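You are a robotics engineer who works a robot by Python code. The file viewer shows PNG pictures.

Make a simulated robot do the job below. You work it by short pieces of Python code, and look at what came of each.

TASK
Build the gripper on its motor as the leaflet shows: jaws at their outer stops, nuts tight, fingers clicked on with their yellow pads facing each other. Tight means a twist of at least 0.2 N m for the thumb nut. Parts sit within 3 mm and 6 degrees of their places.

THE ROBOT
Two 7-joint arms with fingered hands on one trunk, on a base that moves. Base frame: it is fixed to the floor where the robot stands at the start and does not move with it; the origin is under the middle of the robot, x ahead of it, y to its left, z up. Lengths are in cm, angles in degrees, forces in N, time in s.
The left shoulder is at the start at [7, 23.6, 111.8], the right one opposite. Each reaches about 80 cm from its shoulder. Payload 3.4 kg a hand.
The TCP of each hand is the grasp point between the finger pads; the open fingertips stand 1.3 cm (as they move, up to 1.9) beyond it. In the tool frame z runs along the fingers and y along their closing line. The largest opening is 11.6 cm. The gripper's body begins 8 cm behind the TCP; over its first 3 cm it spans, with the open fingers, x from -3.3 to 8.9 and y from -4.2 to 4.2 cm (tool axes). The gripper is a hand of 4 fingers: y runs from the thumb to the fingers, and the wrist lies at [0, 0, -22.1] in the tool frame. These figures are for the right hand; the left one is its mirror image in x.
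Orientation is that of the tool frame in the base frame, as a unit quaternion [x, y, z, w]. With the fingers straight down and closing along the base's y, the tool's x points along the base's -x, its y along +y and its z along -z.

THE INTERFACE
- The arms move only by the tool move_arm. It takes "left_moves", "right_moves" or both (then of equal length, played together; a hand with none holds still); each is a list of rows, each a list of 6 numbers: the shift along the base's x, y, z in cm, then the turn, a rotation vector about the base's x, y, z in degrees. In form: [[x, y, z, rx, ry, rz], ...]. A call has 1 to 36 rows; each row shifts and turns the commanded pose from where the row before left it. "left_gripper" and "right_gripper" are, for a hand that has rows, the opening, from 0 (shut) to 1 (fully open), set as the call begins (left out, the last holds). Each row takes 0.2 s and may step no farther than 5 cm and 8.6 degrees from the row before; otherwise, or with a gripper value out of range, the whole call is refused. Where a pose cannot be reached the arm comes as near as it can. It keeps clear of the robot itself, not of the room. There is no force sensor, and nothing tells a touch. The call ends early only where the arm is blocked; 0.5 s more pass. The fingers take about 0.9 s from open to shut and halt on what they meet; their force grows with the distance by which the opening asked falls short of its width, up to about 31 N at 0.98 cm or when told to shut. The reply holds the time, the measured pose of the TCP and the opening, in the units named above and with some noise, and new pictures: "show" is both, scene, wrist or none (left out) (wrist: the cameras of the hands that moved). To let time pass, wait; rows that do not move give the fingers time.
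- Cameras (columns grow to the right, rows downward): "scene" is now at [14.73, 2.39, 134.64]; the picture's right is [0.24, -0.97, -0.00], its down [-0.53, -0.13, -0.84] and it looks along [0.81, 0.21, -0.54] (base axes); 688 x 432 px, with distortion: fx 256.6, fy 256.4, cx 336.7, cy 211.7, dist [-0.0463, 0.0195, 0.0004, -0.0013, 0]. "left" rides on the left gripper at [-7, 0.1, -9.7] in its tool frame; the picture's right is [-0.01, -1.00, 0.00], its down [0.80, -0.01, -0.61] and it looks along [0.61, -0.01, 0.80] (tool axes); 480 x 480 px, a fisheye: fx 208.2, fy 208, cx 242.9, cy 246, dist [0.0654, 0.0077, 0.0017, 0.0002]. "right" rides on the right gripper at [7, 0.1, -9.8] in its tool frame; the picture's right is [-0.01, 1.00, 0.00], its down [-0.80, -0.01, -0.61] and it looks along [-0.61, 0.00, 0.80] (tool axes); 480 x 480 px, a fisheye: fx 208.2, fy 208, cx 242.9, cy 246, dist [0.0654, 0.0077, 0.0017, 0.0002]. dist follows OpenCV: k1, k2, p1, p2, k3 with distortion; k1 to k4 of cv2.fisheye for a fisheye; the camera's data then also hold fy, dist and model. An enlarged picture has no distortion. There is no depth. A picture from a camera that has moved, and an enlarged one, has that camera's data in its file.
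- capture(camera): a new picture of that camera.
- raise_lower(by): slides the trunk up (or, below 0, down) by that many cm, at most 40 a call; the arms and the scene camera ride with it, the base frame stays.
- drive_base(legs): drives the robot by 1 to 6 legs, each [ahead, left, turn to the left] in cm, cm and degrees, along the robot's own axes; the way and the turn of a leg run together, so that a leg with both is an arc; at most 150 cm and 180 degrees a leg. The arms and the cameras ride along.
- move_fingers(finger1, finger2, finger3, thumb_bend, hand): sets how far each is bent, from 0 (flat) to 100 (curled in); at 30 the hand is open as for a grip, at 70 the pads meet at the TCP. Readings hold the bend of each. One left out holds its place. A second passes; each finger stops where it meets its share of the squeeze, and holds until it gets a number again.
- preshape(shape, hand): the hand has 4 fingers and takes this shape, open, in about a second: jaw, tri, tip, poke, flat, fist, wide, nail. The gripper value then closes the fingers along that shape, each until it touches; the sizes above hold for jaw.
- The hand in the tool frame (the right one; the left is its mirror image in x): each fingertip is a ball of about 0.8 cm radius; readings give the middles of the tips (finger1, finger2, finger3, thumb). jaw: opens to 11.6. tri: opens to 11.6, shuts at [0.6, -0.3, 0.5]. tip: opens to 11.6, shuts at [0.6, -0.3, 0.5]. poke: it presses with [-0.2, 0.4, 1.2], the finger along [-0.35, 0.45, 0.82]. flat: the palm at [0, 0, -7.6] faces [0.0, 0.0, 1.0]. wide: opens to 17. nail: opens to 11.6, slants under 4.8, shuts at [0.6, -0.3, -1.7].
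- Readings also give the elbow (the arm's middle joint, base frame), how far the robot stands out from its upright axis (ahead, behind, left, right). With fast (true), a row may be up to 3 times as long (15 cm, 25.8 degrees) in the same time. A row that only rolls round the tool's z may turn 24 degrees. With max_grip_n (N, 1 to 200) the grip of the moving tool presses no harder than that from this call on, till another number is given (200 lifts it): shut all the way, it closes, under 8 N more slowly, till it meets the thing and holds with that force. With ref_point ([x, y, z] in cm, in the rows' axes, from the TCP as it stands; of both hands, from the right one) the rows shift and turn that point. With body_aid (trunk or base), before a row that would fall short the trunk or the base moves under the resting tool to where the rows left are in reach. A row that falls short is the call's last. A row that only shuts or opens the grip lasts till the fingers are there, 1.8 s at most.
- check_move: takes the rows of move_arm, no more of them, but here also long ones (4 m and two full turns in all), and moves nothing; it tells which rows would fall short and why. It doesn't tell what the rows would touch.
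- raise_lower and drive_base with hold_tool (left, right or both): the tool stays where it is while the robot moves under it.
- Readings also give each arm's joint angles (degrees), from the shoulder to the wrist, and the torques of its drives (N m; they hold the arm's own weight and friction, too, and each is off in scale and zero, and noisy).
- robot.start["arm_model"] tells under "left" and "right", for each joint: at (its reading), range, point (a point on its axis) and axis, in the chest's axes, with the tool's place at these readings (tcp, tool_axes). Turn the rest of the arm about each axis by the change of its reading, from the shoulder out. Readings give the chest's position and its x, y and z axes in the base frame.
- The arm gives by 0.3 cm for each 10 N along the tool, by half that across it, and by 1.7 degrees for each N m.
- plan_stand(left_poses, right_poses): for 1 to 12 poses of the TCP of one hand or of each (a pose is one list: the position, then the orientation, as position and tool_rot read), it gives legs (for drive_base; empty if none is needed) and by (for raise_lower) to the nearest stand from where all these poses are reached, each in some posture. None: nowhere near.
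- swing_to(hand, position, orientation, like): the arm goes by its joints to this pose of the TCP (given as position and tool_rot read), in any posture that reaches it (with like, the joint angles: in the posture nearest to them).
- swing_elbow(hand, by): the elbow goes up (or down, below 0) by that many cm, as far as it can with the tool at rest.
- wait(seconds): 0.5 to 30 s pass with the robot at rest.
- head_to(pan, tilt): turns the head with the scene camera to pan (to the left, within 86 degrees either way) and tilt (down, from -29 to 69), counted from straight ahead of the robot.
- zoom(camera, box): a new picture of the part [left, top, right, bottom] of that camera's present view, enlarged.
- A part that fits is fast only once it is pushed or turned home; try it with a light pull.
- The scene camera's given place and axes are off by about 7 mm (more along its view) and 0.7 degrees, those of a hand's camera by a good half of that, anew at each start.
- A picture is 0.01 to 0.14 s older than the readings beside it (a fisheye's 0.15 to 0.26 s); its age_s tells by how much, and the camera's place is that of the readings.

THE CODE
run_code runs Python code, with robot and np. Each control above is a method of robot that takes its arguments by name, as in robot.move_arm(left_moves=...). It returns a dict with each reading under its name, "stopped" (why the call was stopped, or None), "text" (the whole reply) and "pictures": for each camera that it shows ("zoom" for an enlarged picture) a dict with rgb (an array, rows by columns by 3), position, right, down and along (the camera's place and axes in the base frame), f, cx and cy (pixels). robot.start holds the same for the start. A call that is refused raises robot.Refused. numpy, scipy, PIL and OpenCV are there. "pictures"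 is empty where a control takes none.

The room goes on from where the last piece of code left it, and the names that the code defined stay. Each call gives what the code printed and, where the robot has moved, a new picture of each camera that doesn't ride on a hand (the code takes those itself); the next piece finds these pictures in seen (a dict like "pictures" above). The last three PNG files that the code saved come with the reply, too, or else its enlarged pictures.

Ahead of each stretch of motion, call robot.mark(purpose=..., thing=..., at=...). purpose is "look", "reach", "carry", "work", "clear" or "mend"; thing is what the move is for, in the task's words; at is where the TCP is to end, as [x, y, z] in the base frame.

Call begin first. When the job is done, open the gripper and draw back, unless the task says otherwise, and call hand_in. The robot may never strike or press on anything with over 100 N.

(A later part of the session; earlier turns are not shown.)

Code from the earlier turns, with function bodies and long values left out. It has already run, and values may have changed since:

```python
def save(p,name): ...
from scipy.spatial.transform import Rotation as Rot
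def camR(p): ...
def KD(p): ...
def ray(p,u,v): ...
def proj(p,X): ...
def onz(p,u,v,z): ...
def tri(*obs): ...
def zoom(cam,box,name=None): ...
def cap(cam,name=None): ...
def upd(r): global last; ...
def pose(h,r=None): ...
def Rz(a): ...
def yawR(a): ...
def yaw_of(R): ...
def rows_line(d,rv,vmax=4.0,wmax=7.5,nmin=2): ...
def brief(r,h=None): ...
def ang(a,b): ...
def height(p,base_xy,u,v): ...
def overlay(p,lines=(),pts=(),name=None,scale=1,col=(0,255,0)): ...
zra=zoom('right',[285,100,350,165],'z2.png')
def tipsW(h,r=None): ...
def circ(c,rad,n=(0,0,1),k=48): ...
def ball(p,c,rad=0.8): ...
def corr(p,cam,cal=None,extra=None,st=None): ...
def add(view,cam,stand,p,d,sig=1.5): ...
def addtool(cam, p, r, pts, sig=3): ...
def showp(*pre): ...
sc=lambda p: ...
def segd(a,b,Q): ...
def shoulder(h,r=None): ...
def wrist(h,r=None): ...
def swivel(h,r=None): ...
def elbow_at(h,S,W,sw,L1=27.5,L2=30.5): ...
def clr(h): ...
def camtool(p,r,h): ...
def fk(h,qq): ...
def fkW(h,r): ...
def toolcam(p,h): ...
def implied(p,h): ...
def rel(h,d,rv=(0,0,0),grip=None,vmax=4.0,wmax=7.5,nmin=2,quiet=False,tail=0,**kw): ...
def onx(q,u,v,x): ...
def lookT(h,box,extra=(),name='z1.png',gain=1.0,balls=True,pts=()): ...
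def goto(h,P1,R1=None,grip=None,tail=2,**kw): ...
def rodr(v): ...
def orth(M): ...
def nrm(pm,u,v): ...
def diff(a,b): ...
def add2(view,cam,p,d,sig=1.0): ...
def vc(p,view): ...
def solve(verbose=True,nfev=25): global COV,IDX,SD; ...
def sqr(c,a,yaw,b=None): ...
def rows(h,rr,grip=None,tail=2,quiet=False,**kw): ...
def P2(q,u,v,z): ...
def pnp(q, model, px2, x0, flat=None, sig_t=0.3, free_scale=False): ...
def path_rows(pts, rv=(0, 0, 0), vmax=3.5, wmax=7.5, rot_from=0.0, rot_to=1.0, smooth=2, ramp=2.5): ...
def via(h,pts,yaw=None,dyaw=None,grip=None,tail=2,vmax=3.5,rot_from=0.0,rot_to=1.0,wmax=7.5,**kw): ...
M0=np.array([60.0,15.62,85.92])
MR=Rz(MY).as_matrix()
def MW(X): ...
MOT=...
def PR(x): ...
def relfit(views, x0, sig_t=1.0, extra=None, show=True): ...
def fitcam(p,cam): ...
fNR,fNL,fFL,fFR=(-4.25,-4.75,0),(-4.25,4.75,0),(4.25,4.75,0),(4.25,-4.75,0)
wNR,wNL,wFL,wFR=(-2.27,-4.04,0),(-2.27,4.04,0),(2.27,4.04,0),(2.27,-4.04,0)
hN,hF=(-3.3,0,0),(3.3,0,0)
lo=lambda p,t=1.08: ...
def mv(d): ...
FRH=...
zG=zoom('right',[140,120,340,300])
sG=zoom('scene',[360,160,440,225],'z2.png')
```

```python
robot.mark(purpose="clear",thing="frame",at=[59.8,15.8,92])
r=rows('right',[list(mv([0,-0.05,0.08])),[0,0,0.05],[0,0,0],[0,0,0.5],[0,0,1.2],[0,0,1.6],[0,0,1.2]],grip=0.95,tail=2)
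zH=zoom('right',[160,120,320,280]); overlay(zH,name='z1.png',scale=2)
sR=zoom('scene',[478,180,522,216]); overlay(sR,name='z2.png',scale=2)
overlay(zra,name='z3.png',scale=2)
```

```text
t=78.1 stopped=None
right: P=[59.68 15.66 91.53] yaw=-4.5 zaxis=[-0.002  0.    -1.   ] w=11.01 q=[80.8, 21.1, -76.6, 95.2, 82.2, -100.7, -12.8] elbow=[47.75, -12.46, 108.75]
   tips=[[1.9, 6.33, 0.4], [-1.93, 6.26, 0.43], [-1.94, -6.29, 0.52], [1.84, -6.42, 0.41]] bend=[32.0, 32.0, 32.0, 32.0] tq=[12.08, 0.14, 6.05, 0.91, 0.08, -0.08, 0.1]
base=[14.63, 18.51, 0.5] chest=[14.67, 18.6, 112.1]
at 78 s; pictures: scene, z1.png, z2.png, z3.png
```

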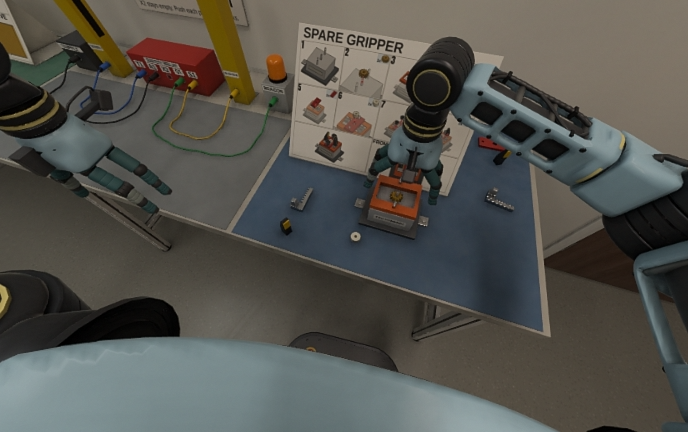

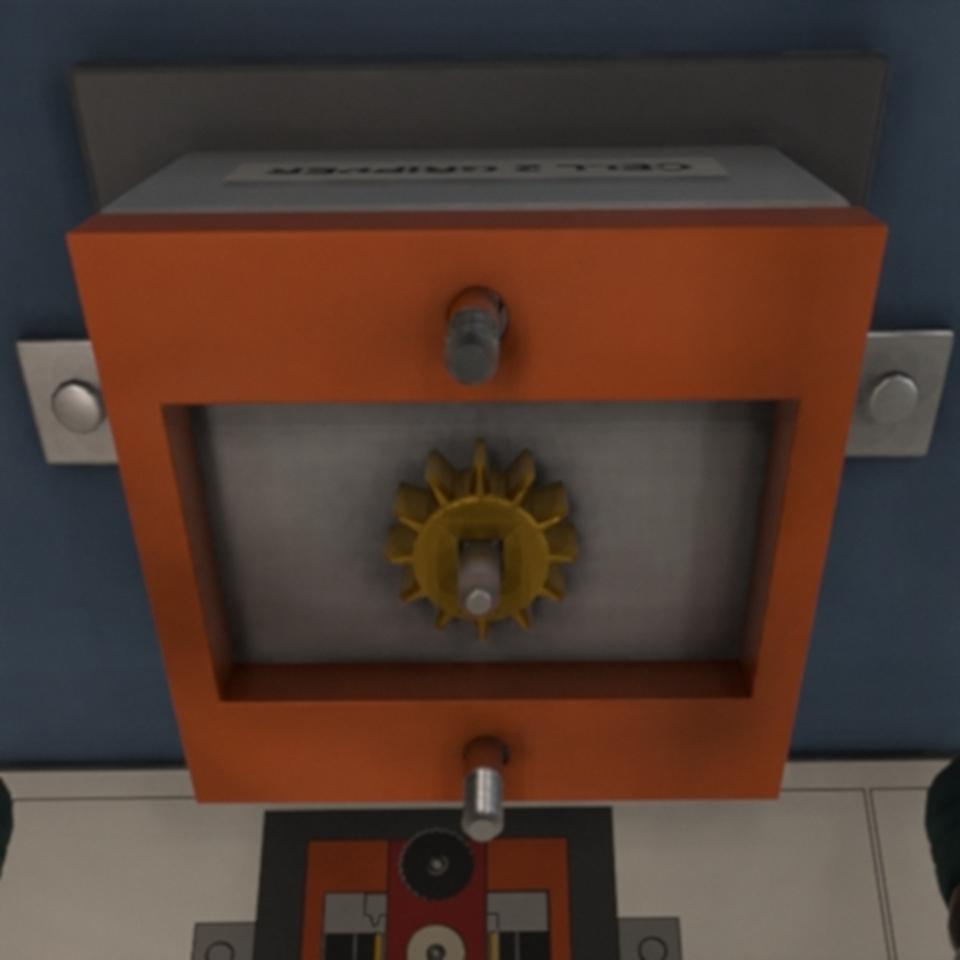

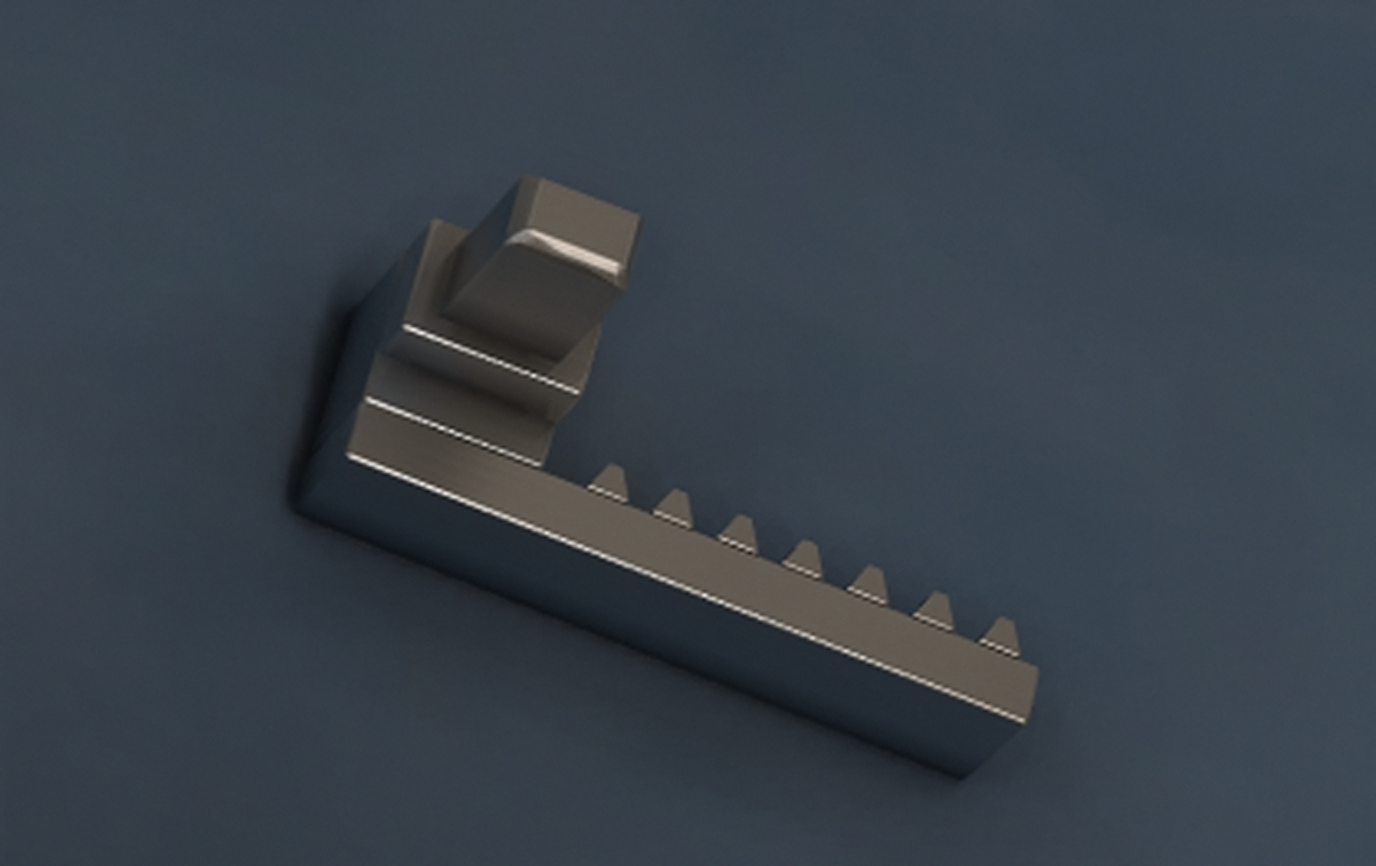

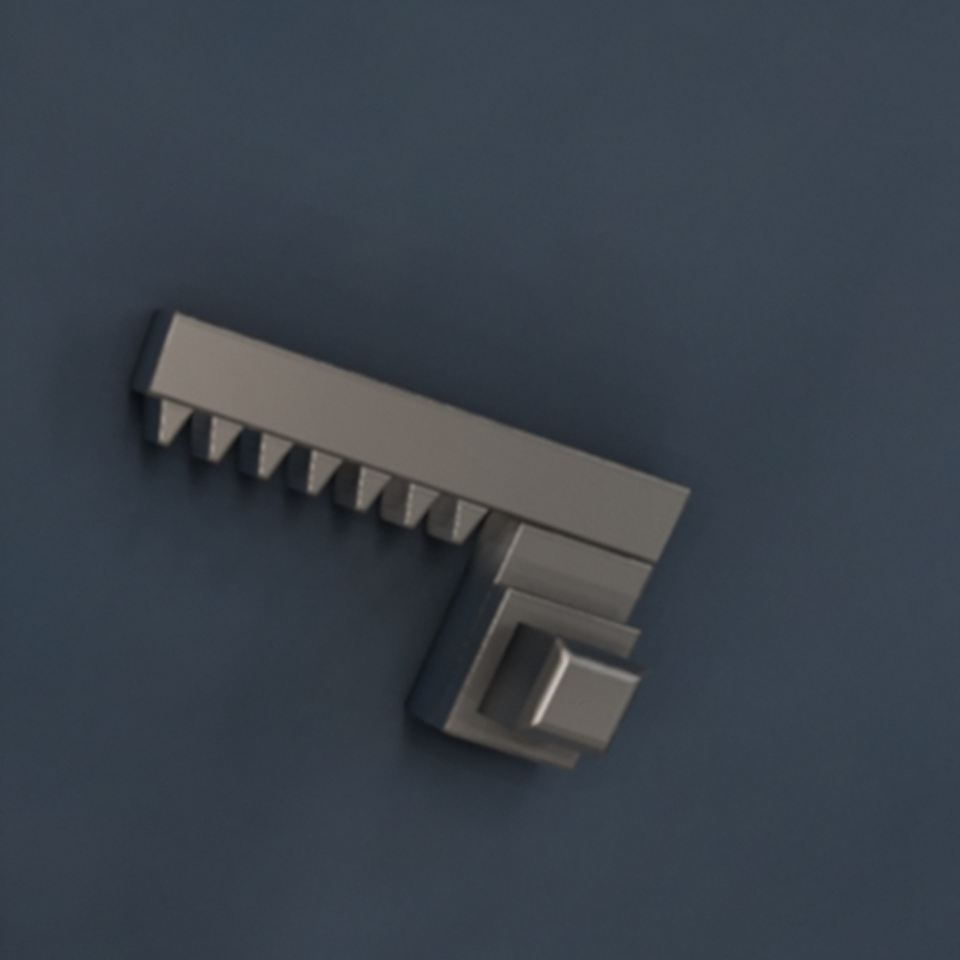

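```python
qs=corr(sR,'scene'); qr=corr(zra,'right')
pairs=dict(ob=((348,456),(691,490)),of=((1025,722),(177,312)),nf=((1038,667),(150,392)),
 pA=((404,326),(641,630)),pB=((579,394),(508,588)),pC=((436,219),(576,768)),
 t1=((616,464),(459,541)),t7=((1006,618),(166,444)),
 gA=((525,231),(641,676)),gB=((622,266),(568,655)),gC=((637,214),(537,724)),gD=((542,180),(608,747)),
 base=((445,312),None),obb=((297,510),None),ofb=((962,779),(160,308)),arm1=((366,399),(654,566)),arm2=((542,465),(523,524)))
RP={}
for k,(a,b) in pairs.items():
    if b: RP[k],e=tri((qs,a[0]/2-.25,a[1]/2-.25),(qr,b[0]/2-.25,b[1]/2-.25)); print(k,RP[k],e)
ry=ang(RP['of'],RP['ob'])[0]-90; print('yaw',ry)
peg=np.mean([RP[k] for k in ('gA','gB','gC','gD')],0); zb=RP['ofb'][2]; print(peg,zb)
for k in RP: print(k,Rz(-ry).apply(RP[k]-[peg[0],peg[1],zb]))
xw=relfit([(zH,'right',[('shaft',(478,601)),('studN',(471,360)),('studF',(483,828))],[(fNR,(66,234)),(fNL,(888,226)),(fFL,(779,798)),(fFR,(198,802)),(wNR,(161,405)),(wNL,(801,399)),(wFL,(751,697)),(wFR,(221,702)),(lo(fNR),(98,214)),(lo(fNL),(861,208)),(lo(wFL),(738,659)),(lo(wFR),(236,664))])],[0,0,1.08,0,0,0],sig_t=0.05,extra=lambda x,c:(x[2]-1.08)/0.02)
```

```text
ob [68.896 -6.375 81.006] [0.03, 0.03]
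of [ 67.188 -12.668  81.012] [0.03, 0.03]
nf [ 67.917 -12.862  81.008] [0.02, 0.02]
pA [70.268 -6.749 81.523] [0.04, 0.04]
pB [69.835 -8.432 81.493] [0.04, 0.04]
pC [71.741 -7.125 81.564] [0.03, 0.03]
t1 [69.398 -8.975 81.061] [0.04, 0.04]
t7 [ 68.417 -12.601  81.043] [0.03, 0.03]
gA [70.545 -7.234 82.93 ] [0.04, 0.04]
gB [70.325 -8.134 82.936] [0.04, 0.04]
gC [71.019 -8.312 82.966] [0.03, 0.03]
gD [71.255 -7.423 82.955] [0.02, 0.02]
ofb [ 67.163 -12.645  79.983] [0.02, 0.02]
arm1 [69.659 -6.582 81.027] [0.03, 0.03]
arm2 [69.228 -8.259 81.037] [0.04, 0.04]
yaw -15.200000000000003
[70.786 -7.776 82.947] 79.98335874879207
ob [-2.191  0.856  1.022]
of [-2.189 -5.665  1.029]
nf [-1.435 -5.661  1.025]
pA [-0.769  0.855  1.54 ]
pB [-0.745 -0.882  1.51 ]
pC [0.751 0.878 1.581]
t1 [-1.025 -1.521  1.078]
t7 [-1.021 -5.278  1.06 ]
gA [-0.375  0.46   2.947]
gB [-0.351 -0.467  2.953]
gC [ 0.365 -0.456  2.983]
gD [0.36  0.463 2.972]
ofb [-2.219 -5.649  0.   ]
arm1 [-1.401  0.857  1.044]
arm2 [-1.377 -0.875  1.054]
right res(2x px) [[0, 2], [0, -3], [0, 4], [2, 0], [-1, 0], [-1, -1], [0, 0], [2, -1], [-2, -1], [0, 0], [1, -1], [-2, 2], [1, 0], [0, 1], [-1, 0]]
part [ 0.127  0.05   1.094  0.    -0.    -0.125] +- [0.026 0.02  0.021 0.05  0.05  0.194]
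cams [ 0.174 -0.122  0.267 -0.116  0.031 -0.006]
at 78 s; pictures: none, as the robot has not moved
```

```python
RK=dict(ob=(-2.2,0.87,1.0),of=(-2.2,-5.66,1.0),nf=(-1.43,-5.66,1.0),pA=(-0.77,0.87,1.52),pB=(-0.77,-0.87,1.52),pC=(0.77,0.87,1.52),pD=(0.77,-0.87,1.52),
 gA=(-0.365,0.46,2.94),gB=(-0.365,-0.46,2.94),gC=(0.365,-0.46,2.94),gD=(0.365,0.46,2.94),g=(0,0,2.94),ofb=(-2.2,-5.66,0),obb=(-2.2,0.87,0),nfb=(-1.43,-5.66,0),pDb=(0.77,-0.87,0),pCb=(0.77,0.87,0))
for k in range(7): RK['t%d'%(k+1)]=(-1.02,-1.52-0.627*k,1.03)
def rack_lines():
    L=[[RK[k] for k in ks] for ks in (('ob','of','nf'),('pA','pB','pD','pC','pA'),('gA','gB','gC','gD','gA'),('ob','obb','ofb','of'),('pD','pDb','pCb','pC'))]
    L.append([RK['nf'],(-1.43,-0.87,1.0)]); return [np.array(l,float) for l in L]
R1=yawR(ry+90); tgt=np.array([peg[0],peg[1],85.6])-R1.apply([1.9,0,0]); print(tgt)
robot.mark(purpose="reach",thing="first rack (jaw)",at=[tgt[0],tgt[1],82.8])
P,R=pose('right')
print(robot.check_move(right_moves=[[*(tgt-P),0,0,ry+90-yaw_of(R)]])['text'])
r=via('right',[[61,5,93],[69,-6,91],tgt],yaw=ry+90,grip=0.22,max_grip_n=6,tail=3); print(clr('right'))
zI,q=lookT('right',[170,50,310,240],[circ([1.9,0,2.65],0.1)])
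```

```text
[71.284 -5.942 85.6  ]
every row is in reach
right fingertips at the last pose, as now bent (base frame): [[64.8, -6.1, 85.4], [65.8, -2.5, 85.4], [78.0, -5.8, 85.3], [77.1, -9.4, 85.4]]
t=81.4 stopped=None
right: P=[71.46 -6.05 85.84] yaw=74.6 zaxis=[-0.003  0.    -1.   ] w=2.53 q=[78.8, 39.3, -78.8, 72.7, 80.6, -91.2, -131.8] elbow=[44.15, -19.95, 107.82]
   tips=[[1.95, 2.11, 0.51], [-1.89, 2.05, 0.5], [-1.94, -2.11, 0.58], [1.79, -1.99, 0.5]] bend=[61.0, 61.0, 61.0, 62.0] tq=[12.7, 1.43, 5.67, 1.43, -0.02, 0.04, 0.2]
base=[14.63, 18.51, 0.5] chest=[14.61, 18.42, 111.92]
13.2
at 81 s; pictures: scene, z1.png
```

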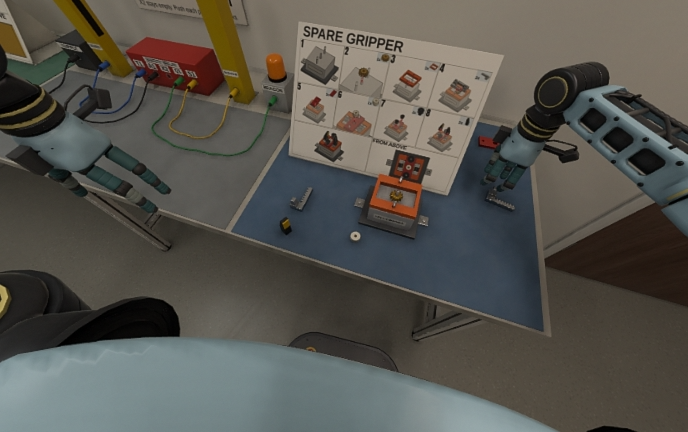

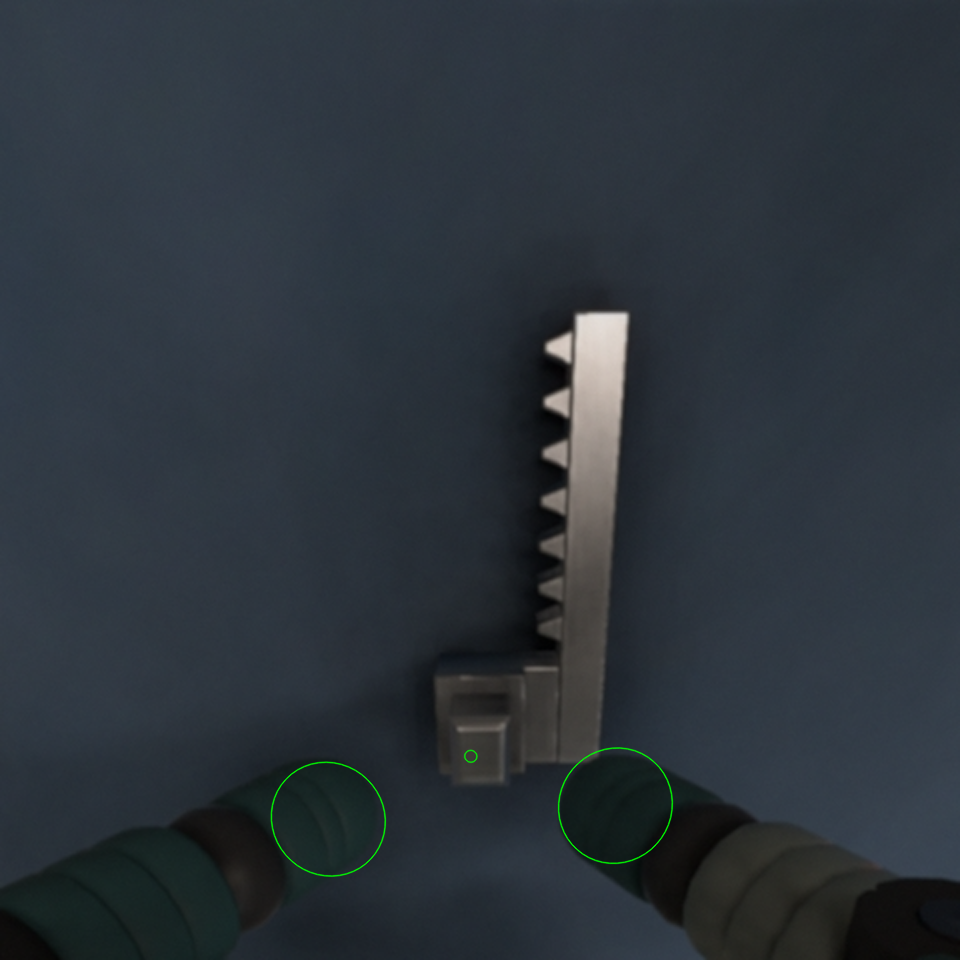

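```python
DH=np.diag([-1.,1,-1])
def hcam(p,h):
    q=toolcam(p,h); q=dict(q)
    for k in ('position','right','down','along'): q[k]=DH@q[k]
    return q
def hfit(p,h,obs,x0,sig_t=0.3): return pnp(hcam(p,h),[o[0] for o in obs],[o[1] for o in obs],x0,sig_t=sig_t)
def place(x,L): return [x[:3]+np.array(l,float)@PR(x).T for l in L]
def hvec(h,d): return pose(h)[1].apply(DH@np.array(d,float))
x=hfit(zI,'right',[(RK['of'],(629,313)),(RK['nf'],(576,314)),(RK['ob'],(599,762)),(RK['t7'],(545,348)),(RK['t4'],(541,502)),(RK['t1'],(538,628)),(RK['pD'],(435,677)),(RK['pB'],(525,676)),(RK['pA'],(524,772)),(RK['pC'],(441,774)),(RK['g'],(481,754))],[-1.9,0,-5.6,0,0,-90])
overlay(hcam(zI,'right'),place(x,rack_lines()),name='z1.png',scale=2)
```

```text
pose [ -1.884   0.169  -5.65    0.079   0.005 -89.991] +- [0.011 0.016 0.046 0.288 0.29  0.207] rms 0.43
at 81 s; pictures: z1.png
```

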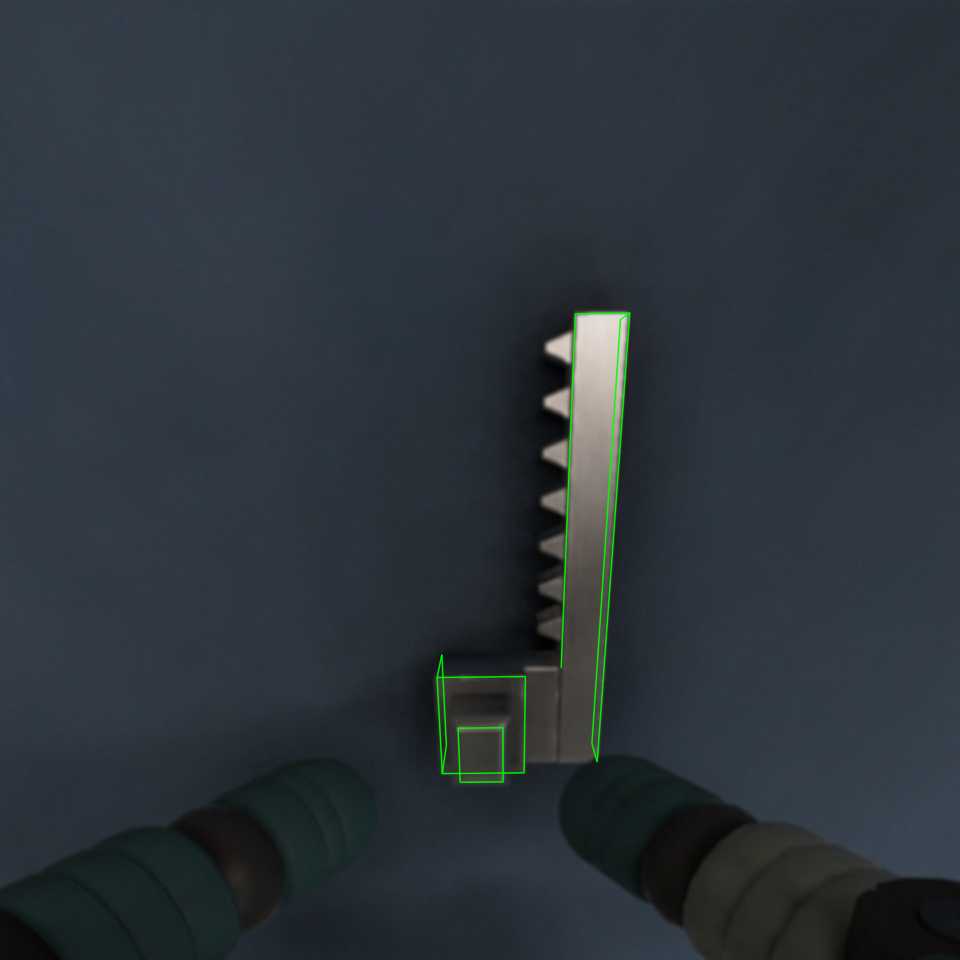

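```python
r=rel('right',hvec('right',[-0.04,0.17,0])+[0,0,-2.82],vmax=1.0,tail=1)
r=rows('right',[[0]*6],grip=0.0,tail=0,max_grip_n=6)
r=rows('right',[[0]*6]*3,tail=0,max_grip_n=15)
zJ0=zoom('right',[170,60,310,250]); overlay(zJ0,name='z2.png',scale=2)
robot.mark(purpose="carry",thing="first rack (jaw)",at=[60.4,20.6,88.7])
r=rel('right',[0,0,2.0],vmax=0.8,tail=2)
zJ=zoom('right',[170,60,310,250]); overlay(zJ,name='z1.png',scale=2)
sJ=zoom('scene',[478,172,530,216],'z3.png')
```

```text
t=82.7 stopped=None
right: P=[71.23 -5.97 83.01] yaw=74.6 zaxis=[-0.003  0.    -1.   ] w=2.53 q=[75.8, 39.2, -79.4, 72.6, 79.1, -88.1, -131.7] elbow=[44.13, -20.22, 106.82]
   tips=[[1.95, 2.11, 0.51], [-1.89, 2.05, 0.5], [-1.94, -2.11, 0.58], [1.79, -1.99, 0.5]] bend=[61.0, 61.0, 61.0, 62.0] tq=[12.11, 0.65, 5.39, 1.4, 0.0, 0.04, 0.18]
base=[14.63, 18.51, 0.5] chest=[14.61, 18.42, 111.93]
t=84.1 stopped=None
right: P=[71.22 -5.96 82.99] yaw=74.6 zaxis=[-0.003  0.    -1.   ] w=0.12 q=[75.8, 39.3, -79.4, 72.6, 79.2, -88.0, -131.7] elbow=[44.13, -20.22, 106.82]
   tips=[[1.91, 1.23, 0.58], [-1.89, 0.64, 0.42], [-1.86, -0.58, 0.43], [1.78, -0.82, 0.5]] bend=[67.0, 71.0, 71.0, 70.0] tq=[12.21, 1.54, 5.62, 1.48, 0.04, -0.01, 0.17]
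base=[14.63, 18.51, 0.5] chest=[14.62, 18.41, 111.92]
t=84.9 stopped=None
right: P=[71.22 -5.97 82.98] yaw=74.6 zaxis=[-0.003  0.    -1.   ] w=0.22 q=[75.8, 39.3, -79.4, 72.6, 79.2, -88.0, -131.7] elbow=[44.13, -20.22, 106.82]
   tips=[[1.91, 1.23, 0.58], [-1.82, 0.45, 0.23], [-1.92, -0.51, 0.36], [1.87, -0.83, 0.42]] bend=[68.0, 71.0, 72.0, 69.0] tq=[12.83, 1.08, 5.86, 1.24, 0.01, -0.01, 0.13]
base=[14.63, 18.51, 0.5] chest=[14.61, 18.41, 111.92]
t=86.3 stopped=None
right: P=[71.32 -5.91 84.84] yaw=74.6 zaxis=[-0.002  0.003 -1.   ] w=0.22 q=[77.3, 39.5, -78.5, 73.4, 79.8, -90.2, -131.3] elbow=[44.36, -20.29, 107.76]
   tips=[[1.91, 1.23, 0.58], [-1.82, 0.45, 0.23], [-1.92, -0.51, 0.36], [1.87, -0.83, 0.42]] bend=[68.0, 71.0, 72.0, 69.0] tq=[13.16, 1.18, 6.13, 1.05, 0.04, -0.06, 0.12]
base=[14.63, 18.51, 0.5] chest=[14.63, 18.41, 111.92]
at 86 s; pictures: scene, z2.png, z1.png, z3.png
```

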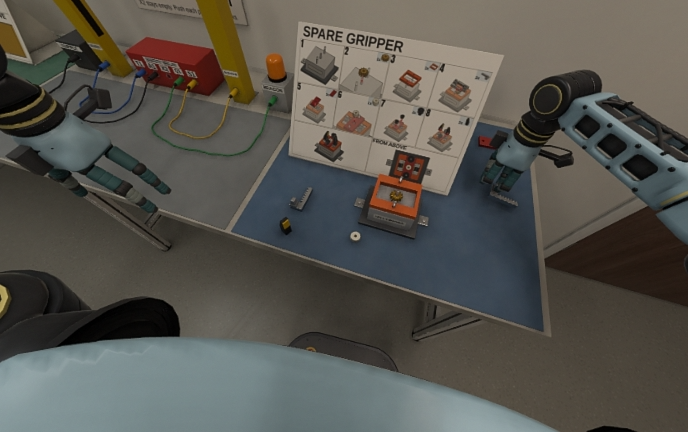

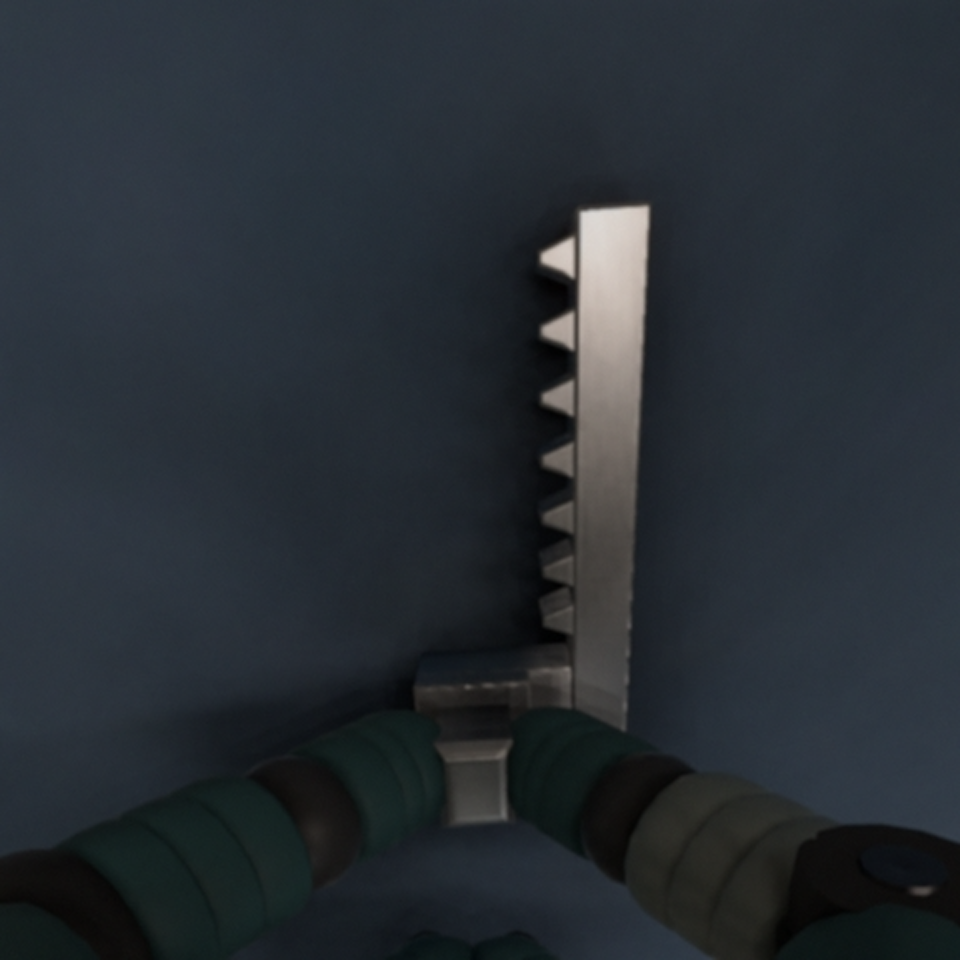

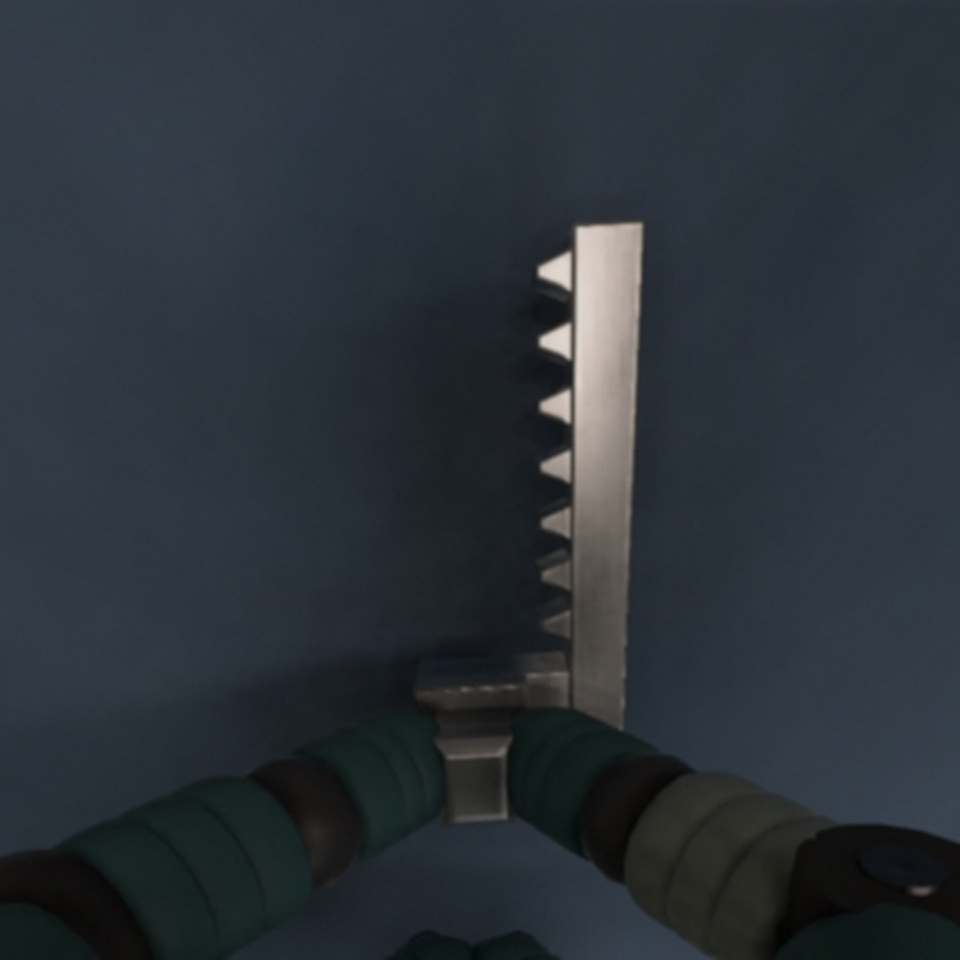

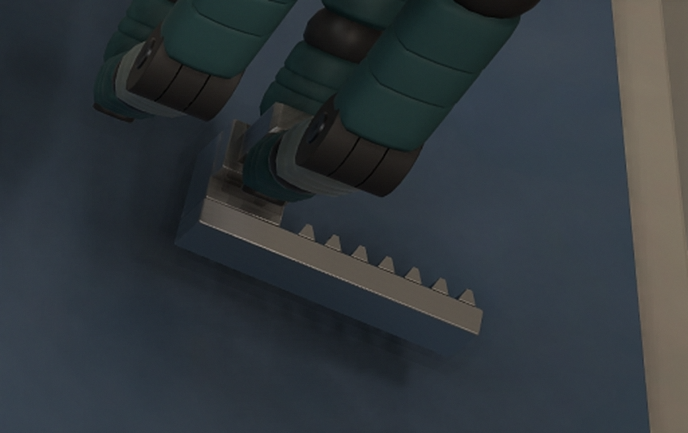

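```python
x0=hfit(zJ0,'right',[(RK['of'],(650,205)),(RK['nf'],(580,210)),(RK['t7'],(540,259)),(RK['t4'],(541,461)),(RK['t1'],(542,621)),(RK['pD'],(415,688)),(RK['pB'],(527,684)),(RK['g'],(476,789))],[-1.9,0,-2.8,0,0,-90],sig_t=5)
x=hfit(zJ,'right',[(RK['of'],(643,222)),(RK['nf'],(575,227)),(RK['t7'],(538,272)),(RK['t4'],(541,467)),(RK['t1'],(543,624)),(RK['pD'],(415,692)),(RK['pB'],(526,687)),(RK['g'],(476,786))],[-1.9,0,-2.8,0,0,-90],sig_t=5)
```

```text
pose [ -1.9     0.067  -2.634   0.529  -1.799 -88.155] +- [0.024 0.038 0.125 1.795 1.063 0.302] rms 0.4
pose [ -1.75    0.079  -2.614   4.367  -1.738 -88.026] +- [0.017 0.038 0.145 1.764 1.052 0.322] rms 0.55
at 86 s; pictures: none, as the robot has not moved
```

```python
def part_to_hand(h,xh,goal):
    # tool pose (world) that puts the part (pose xh in the hand's level axes) at goal (motor axes)
    Rp=MR@PR(goal); Rh=Rp@PR(xh).T; return MW(goal[:3])-Rh@xh[:3],Rot.from_matrix(Rh@DH)
xh=x.copy(); xh[3]=4.2; xh[4]=-1.2
tP,tR=part_to_hand('right',xh,np.array([0,3.12,4.3,0,0,0.])); print(tP,yaw_of(tR),tR.apply([0,0,1]))
P,R=pose('right'); rv=(tR*R.inv()).as_rotvec(degrees=True)
print(robot.check_move(right_moves=[[*(tP-P),*rv]])['text'])
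r=rows('right',path_rows(np.array([[69,-6,90],[63,-1,94.5],[60.6,12,94],tP])-P,rv,vmax=3),max_grip_n=22,tail=3)
zK=zoom('right',[160,60,320,250]); overlay(zK,name='z1.png',scale=2)
sK=zoom('scene',[355,160,435,225]); overlay(sK,name='z2.png',scale=2)
```

```text
[60.588 20.642 92.696] 83.56528432204404 [-0.027 -0.071 -0.997]
every row is in reach
right fingertips at the last pose, as now bent (base frame): [[59.1, 18.8, 92.5], [60.2, 22.5, 92.4], [61.2, 22.4, 92.3], [61.1, 18.7, 92.5]]
t=89.8 stopped=None
right: P=[60.51 20.69 92.63] yaw=83.6 zaxis=[-0.028 -0.076 -0.997] w=0.17 q=[85.9, 7.4, -80.2, 80.2, 84.6, -102.9, -101.2] elbow=[49.11, -5.67, 110.59]
   tips=[[1.9, 1.08, 0.47], [-1.82, 0.45, 0.23], [-1.87, -0.52, 0.29], [1.87, -0.83, 0.42]] bend=[68.0, 72.0, 72.0, 69.0] tq=[12.39, 0.31, 6.13, 1.01, 0.05, -0.05, 0.14]
base=[14.63, 18.51, 0.5] chest=[14.6, 18.59, 112.12]
at 90 s; pictures: scene, z1.png, z2.png
```

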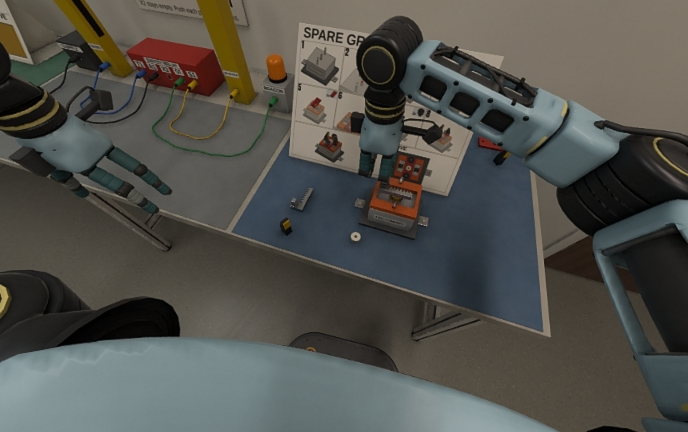

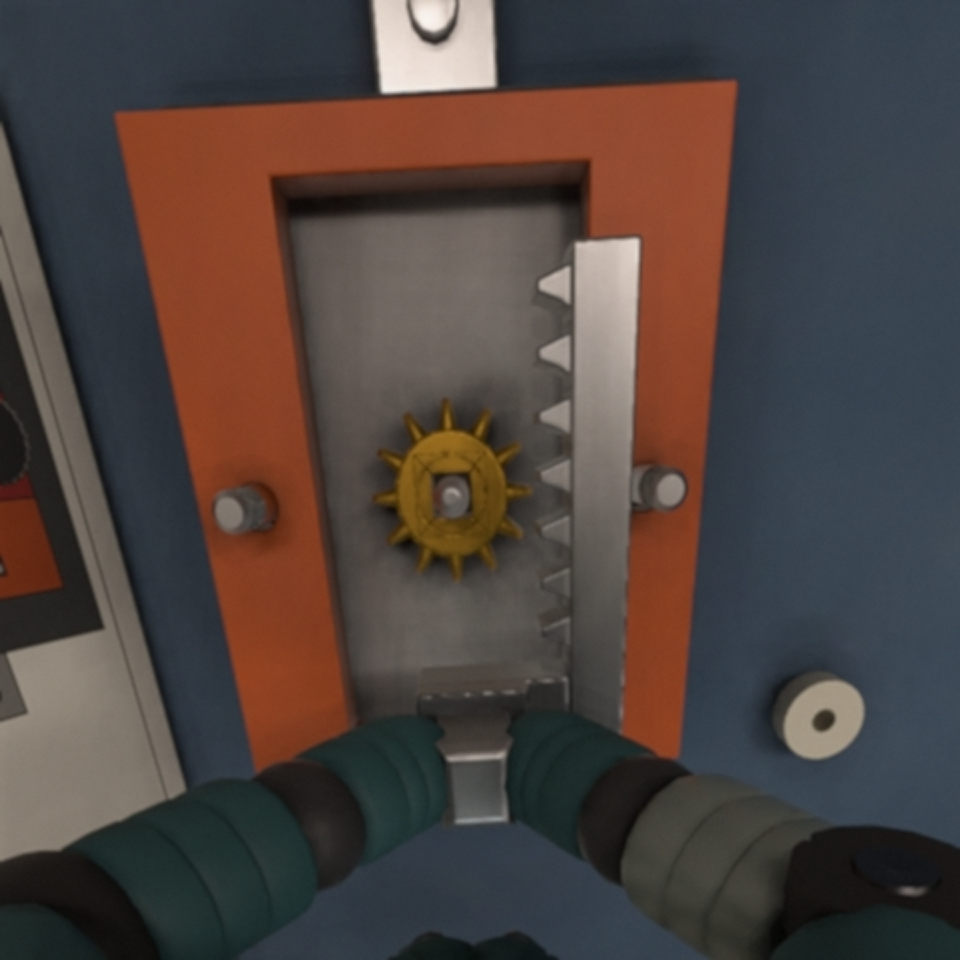

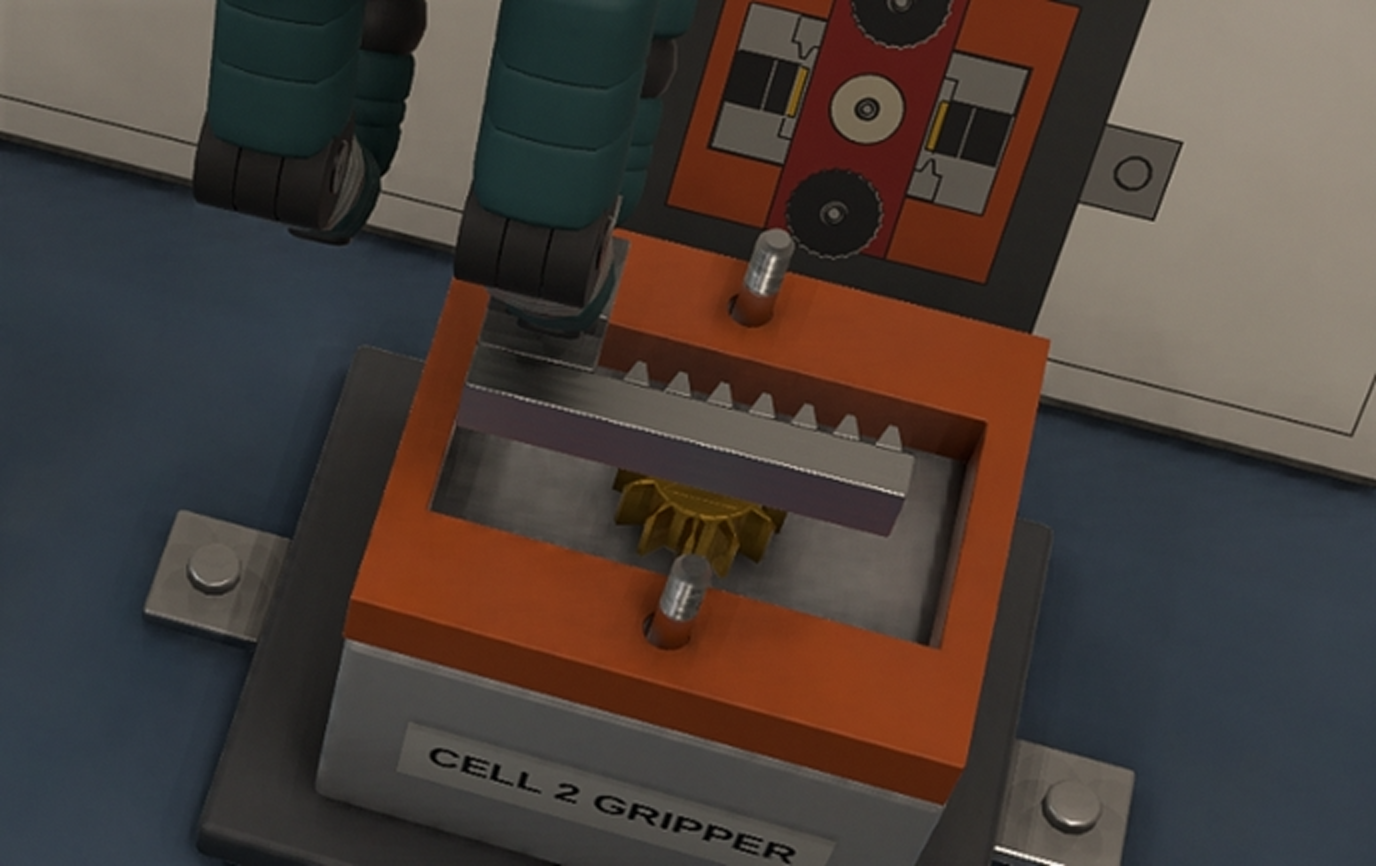

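```python
FO=np.array([0.0,0.05,1.08])
for k,v in dict(fNR=fNR,fNL=fNL,fFL=fFL,fFR=fFR,wNR=wNR,wNL=wNL,wFL=wFL,wFR=wFR).items(): MOT[k]=tuple(FO+v); MOT[k+'b']=tuple(FO+v-[0,0,1.08])
SC_M=[('fNL',(351,598)),('fNR',(964,768)),('fFR',(1050,340)),('wNL',(431,511)),('wNR',(942,647)),('wFR',(986,423)),('studN',(692,565)),('studF',(776,241))]
x=relfit([(zK,'right',[('fFR',(116,114)),('fNR',(737,80)),('wFR',(272,177)),('wNR',(592,159)),('studF',(229,514)),('studN',(670,490)),('shaft',(451,495))],
 [(RK['of'],(641,237)),(RK['nf'],(574,241)),(RK['t7'],(538,287)),(RK['t4'],(540,477)),(RK['t1'],(543,628)),(RK['pD'],(419,697)),(RK['g'],(479,790))]),
 (sK,'scene',SC_M,[(RK['ob'],(468,383)),(RK['of'],(905,495)),(RK['nf'],(914,456)),(RK['ofb'],(890,536)),(RK['obb'],(457,425)),(RK['t1'],(640,362)),(RK['t7'],(893,426)),(RK['pD'],(628,240))])],[0,3.1,4.3,0,0,0],sig_t=5)
q=fitcam(zK,'right')
def toM(X): return (np.array(X)-M0)@MR
for k in [(532,492),(373,499),(446,398),(457,581)]: print(toM(P2(q,*k,M0[2]+0.8)))
```

```text
right res(2x px) [[2, 0], [0, 0], [0, 0], [-1, 1], [-3, -2], [2, -1], [-1, 2], [1, 0], [-1, 0], [-1, -1], [1, 0], [0, 4], [0, -1], [0, 0]]
scene res(2x px) [[3, 2], [-1, -1], [-1, 2], [-2, 2], [-4, 3], [0, 1], [4, -6], [4, -8], [-2, 1], [0, 1], [-1, -1], [-2, -2], [0, -1], [1, 0], [0, 0], [1, 1]]
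part [-0.246  3.095  3.776 -0.064 -0.23   0.378] +- [0.038 0.018 0.049 0.547 0.864 0.288]
cams [ 0.109 -0.103  0.099 -0.251  0.053  0.098  0.039  0.005  0.263 -0.057 -0.064  0.085]
[-1.368  0.077  0.8  ]
[1.39  0.058 0.8  ]
[ 0.014 -1.321  0.8  ]
[0.03  1.426 0.8  ]
at 90 s; pictures: none, as the robot has not moved
```

```python
M0=np.array([60.0,15.62,86.05]); MOT.update(studN=(-3.3,0,3.02),studF=(3.3,0,3.02),shaft=(0,0,2.33))
for k in ('mFL','mFR','mBL','mBR'): MOT[k]=MOT[k][:2]+(-0.1,)
x=relfit([(zK,'right',[('fFR',(116,114)),('fNR',(737,80)),('wFR',(272,177)),('wNR',(592,159)),('studF',(229,514)),('studN',(670,490)),('shaft',(451,495))],
 [(RK['of'],(641,237)),(RK['nf'],(574,241)),(RK['t7'],(538,287)),(RK['t4'],(540,477)),(RK['t1'],(543,628)),(RK['pD'],(419,697)),(RK['g'],(479,790))]),
 (sK,'scene',SC_M,[(RK['ob'],(468,383)),(RK['of'],(905,495)),(RK['nf'],(914,456)),(RK['ofb'],(890,536)),(RK['obb'],(457,425)),(RK['t1'],(640,362)),(RK['t7'],(893,426)),(RK['pD'],(628,240))])],[0,3.1,4.3,0,0,0],sig_t=5)
q=fitcam(zK,'right')
for k in [(532,492),(373,499),(446,398),(457,581)]: print(toM(P2(q,*k,M0[2]+0.8)))
def correct(h,x,goal,piv=(0,0,0),turn=True,**kw):
    # move the held part from pose x to pose goal (motor axes); piv: point of the part that the rows steer
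    goal=np.array(goal,float); piv=np.array(piv,float)
    a=MW(x[:3]+PR(x)@piv); b=MW(goal[:3]+PR(goal)@piv)
    dR=Rot.from_matrix(MR@PR(goal)@PR(x).T@MR.T) if turn else Rot.identity()
    P,R=pose(h); d=(b+dR.apply(P-a))-P
    print('d',d,'rv',dR.as_rotvec(degrees=True))
    return rel(h,d,dR.as_rotvec(degrees=True),**kw)
r=correct('right',x,[0.0,3.11,1.4,0,0,0],vmax=0.8,tail=3)
zK=zoom('right',[160,60,320,250]); overlay(zK,name='z1.png',scale=2)
sK=zoom('scene',[355,160,435,225]); overlay(sK,name='z2.png',scale=2)
```

```text
right res(2x px) [[1, 0], [0, 0], [0, 0], [-1, 1], [-1, -2], [1, -1], [-1, 2], [1, 0], [-1, 0], [-1, -1], [1, 0], [0, 4], [0, -1], [0, 0]]
scene res(2x px) [[2, 1], [0, -1], [-1, 1], [-2, 1], [-3, 2], [0, 0], [2, -2], [3, -4], [-2, 1], [0, 1], [0, -1], [-2, -1], [0, -1], [1, 0], [0, 0], [1, 1]]
part [-0.244  3.093  3.745 -0.097 -0.249  0.374] +- [0.038 0.018 0.046 0.541 0.863 0.287]
cams [ 0.11  -0.039  0.027 -0.172  0.056  0.101  0.02   0.007  0.213  0.001 -0.032  0.051]
[-1.366  0.068  0.8  ]
[1.386 0.049 0.8  ]
[ 0.013 -1.327  0.8  ]
[0.029 1.414 0.8  ]
d [ 0.269 -0.012 -2.343] rv [ 0.115  0.241 -0.374]
t=91.3 stopped=None
right: P=[60.72 20.42 90.54] yaw=83.6 zaxis=[-0.027 -0.075 -0.997] w=0.18 q=[84.0, 7.8, -81.5, 79.9, 82.9, -100.9, -102.0] elbow=[49.13, -5.87, 109.47]
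   tips=[[1.88, 1.09, 0.41], [-1.82, 0.45, 0.23], [-1.87, -0.52, 0.29], [1.87, -0.83, 0.42]] bend=[68.0, 72.0, 72.0, 69.0] tq=[12.71, 0.0, 5.99, 1.21, 0.1, -0.17, 0.15]
base=[14.63, 18.51, 0.5] chest=[14.6, 18.59, 112.12]
at 91 s; pictures: scene, z1.png, z2.png
```

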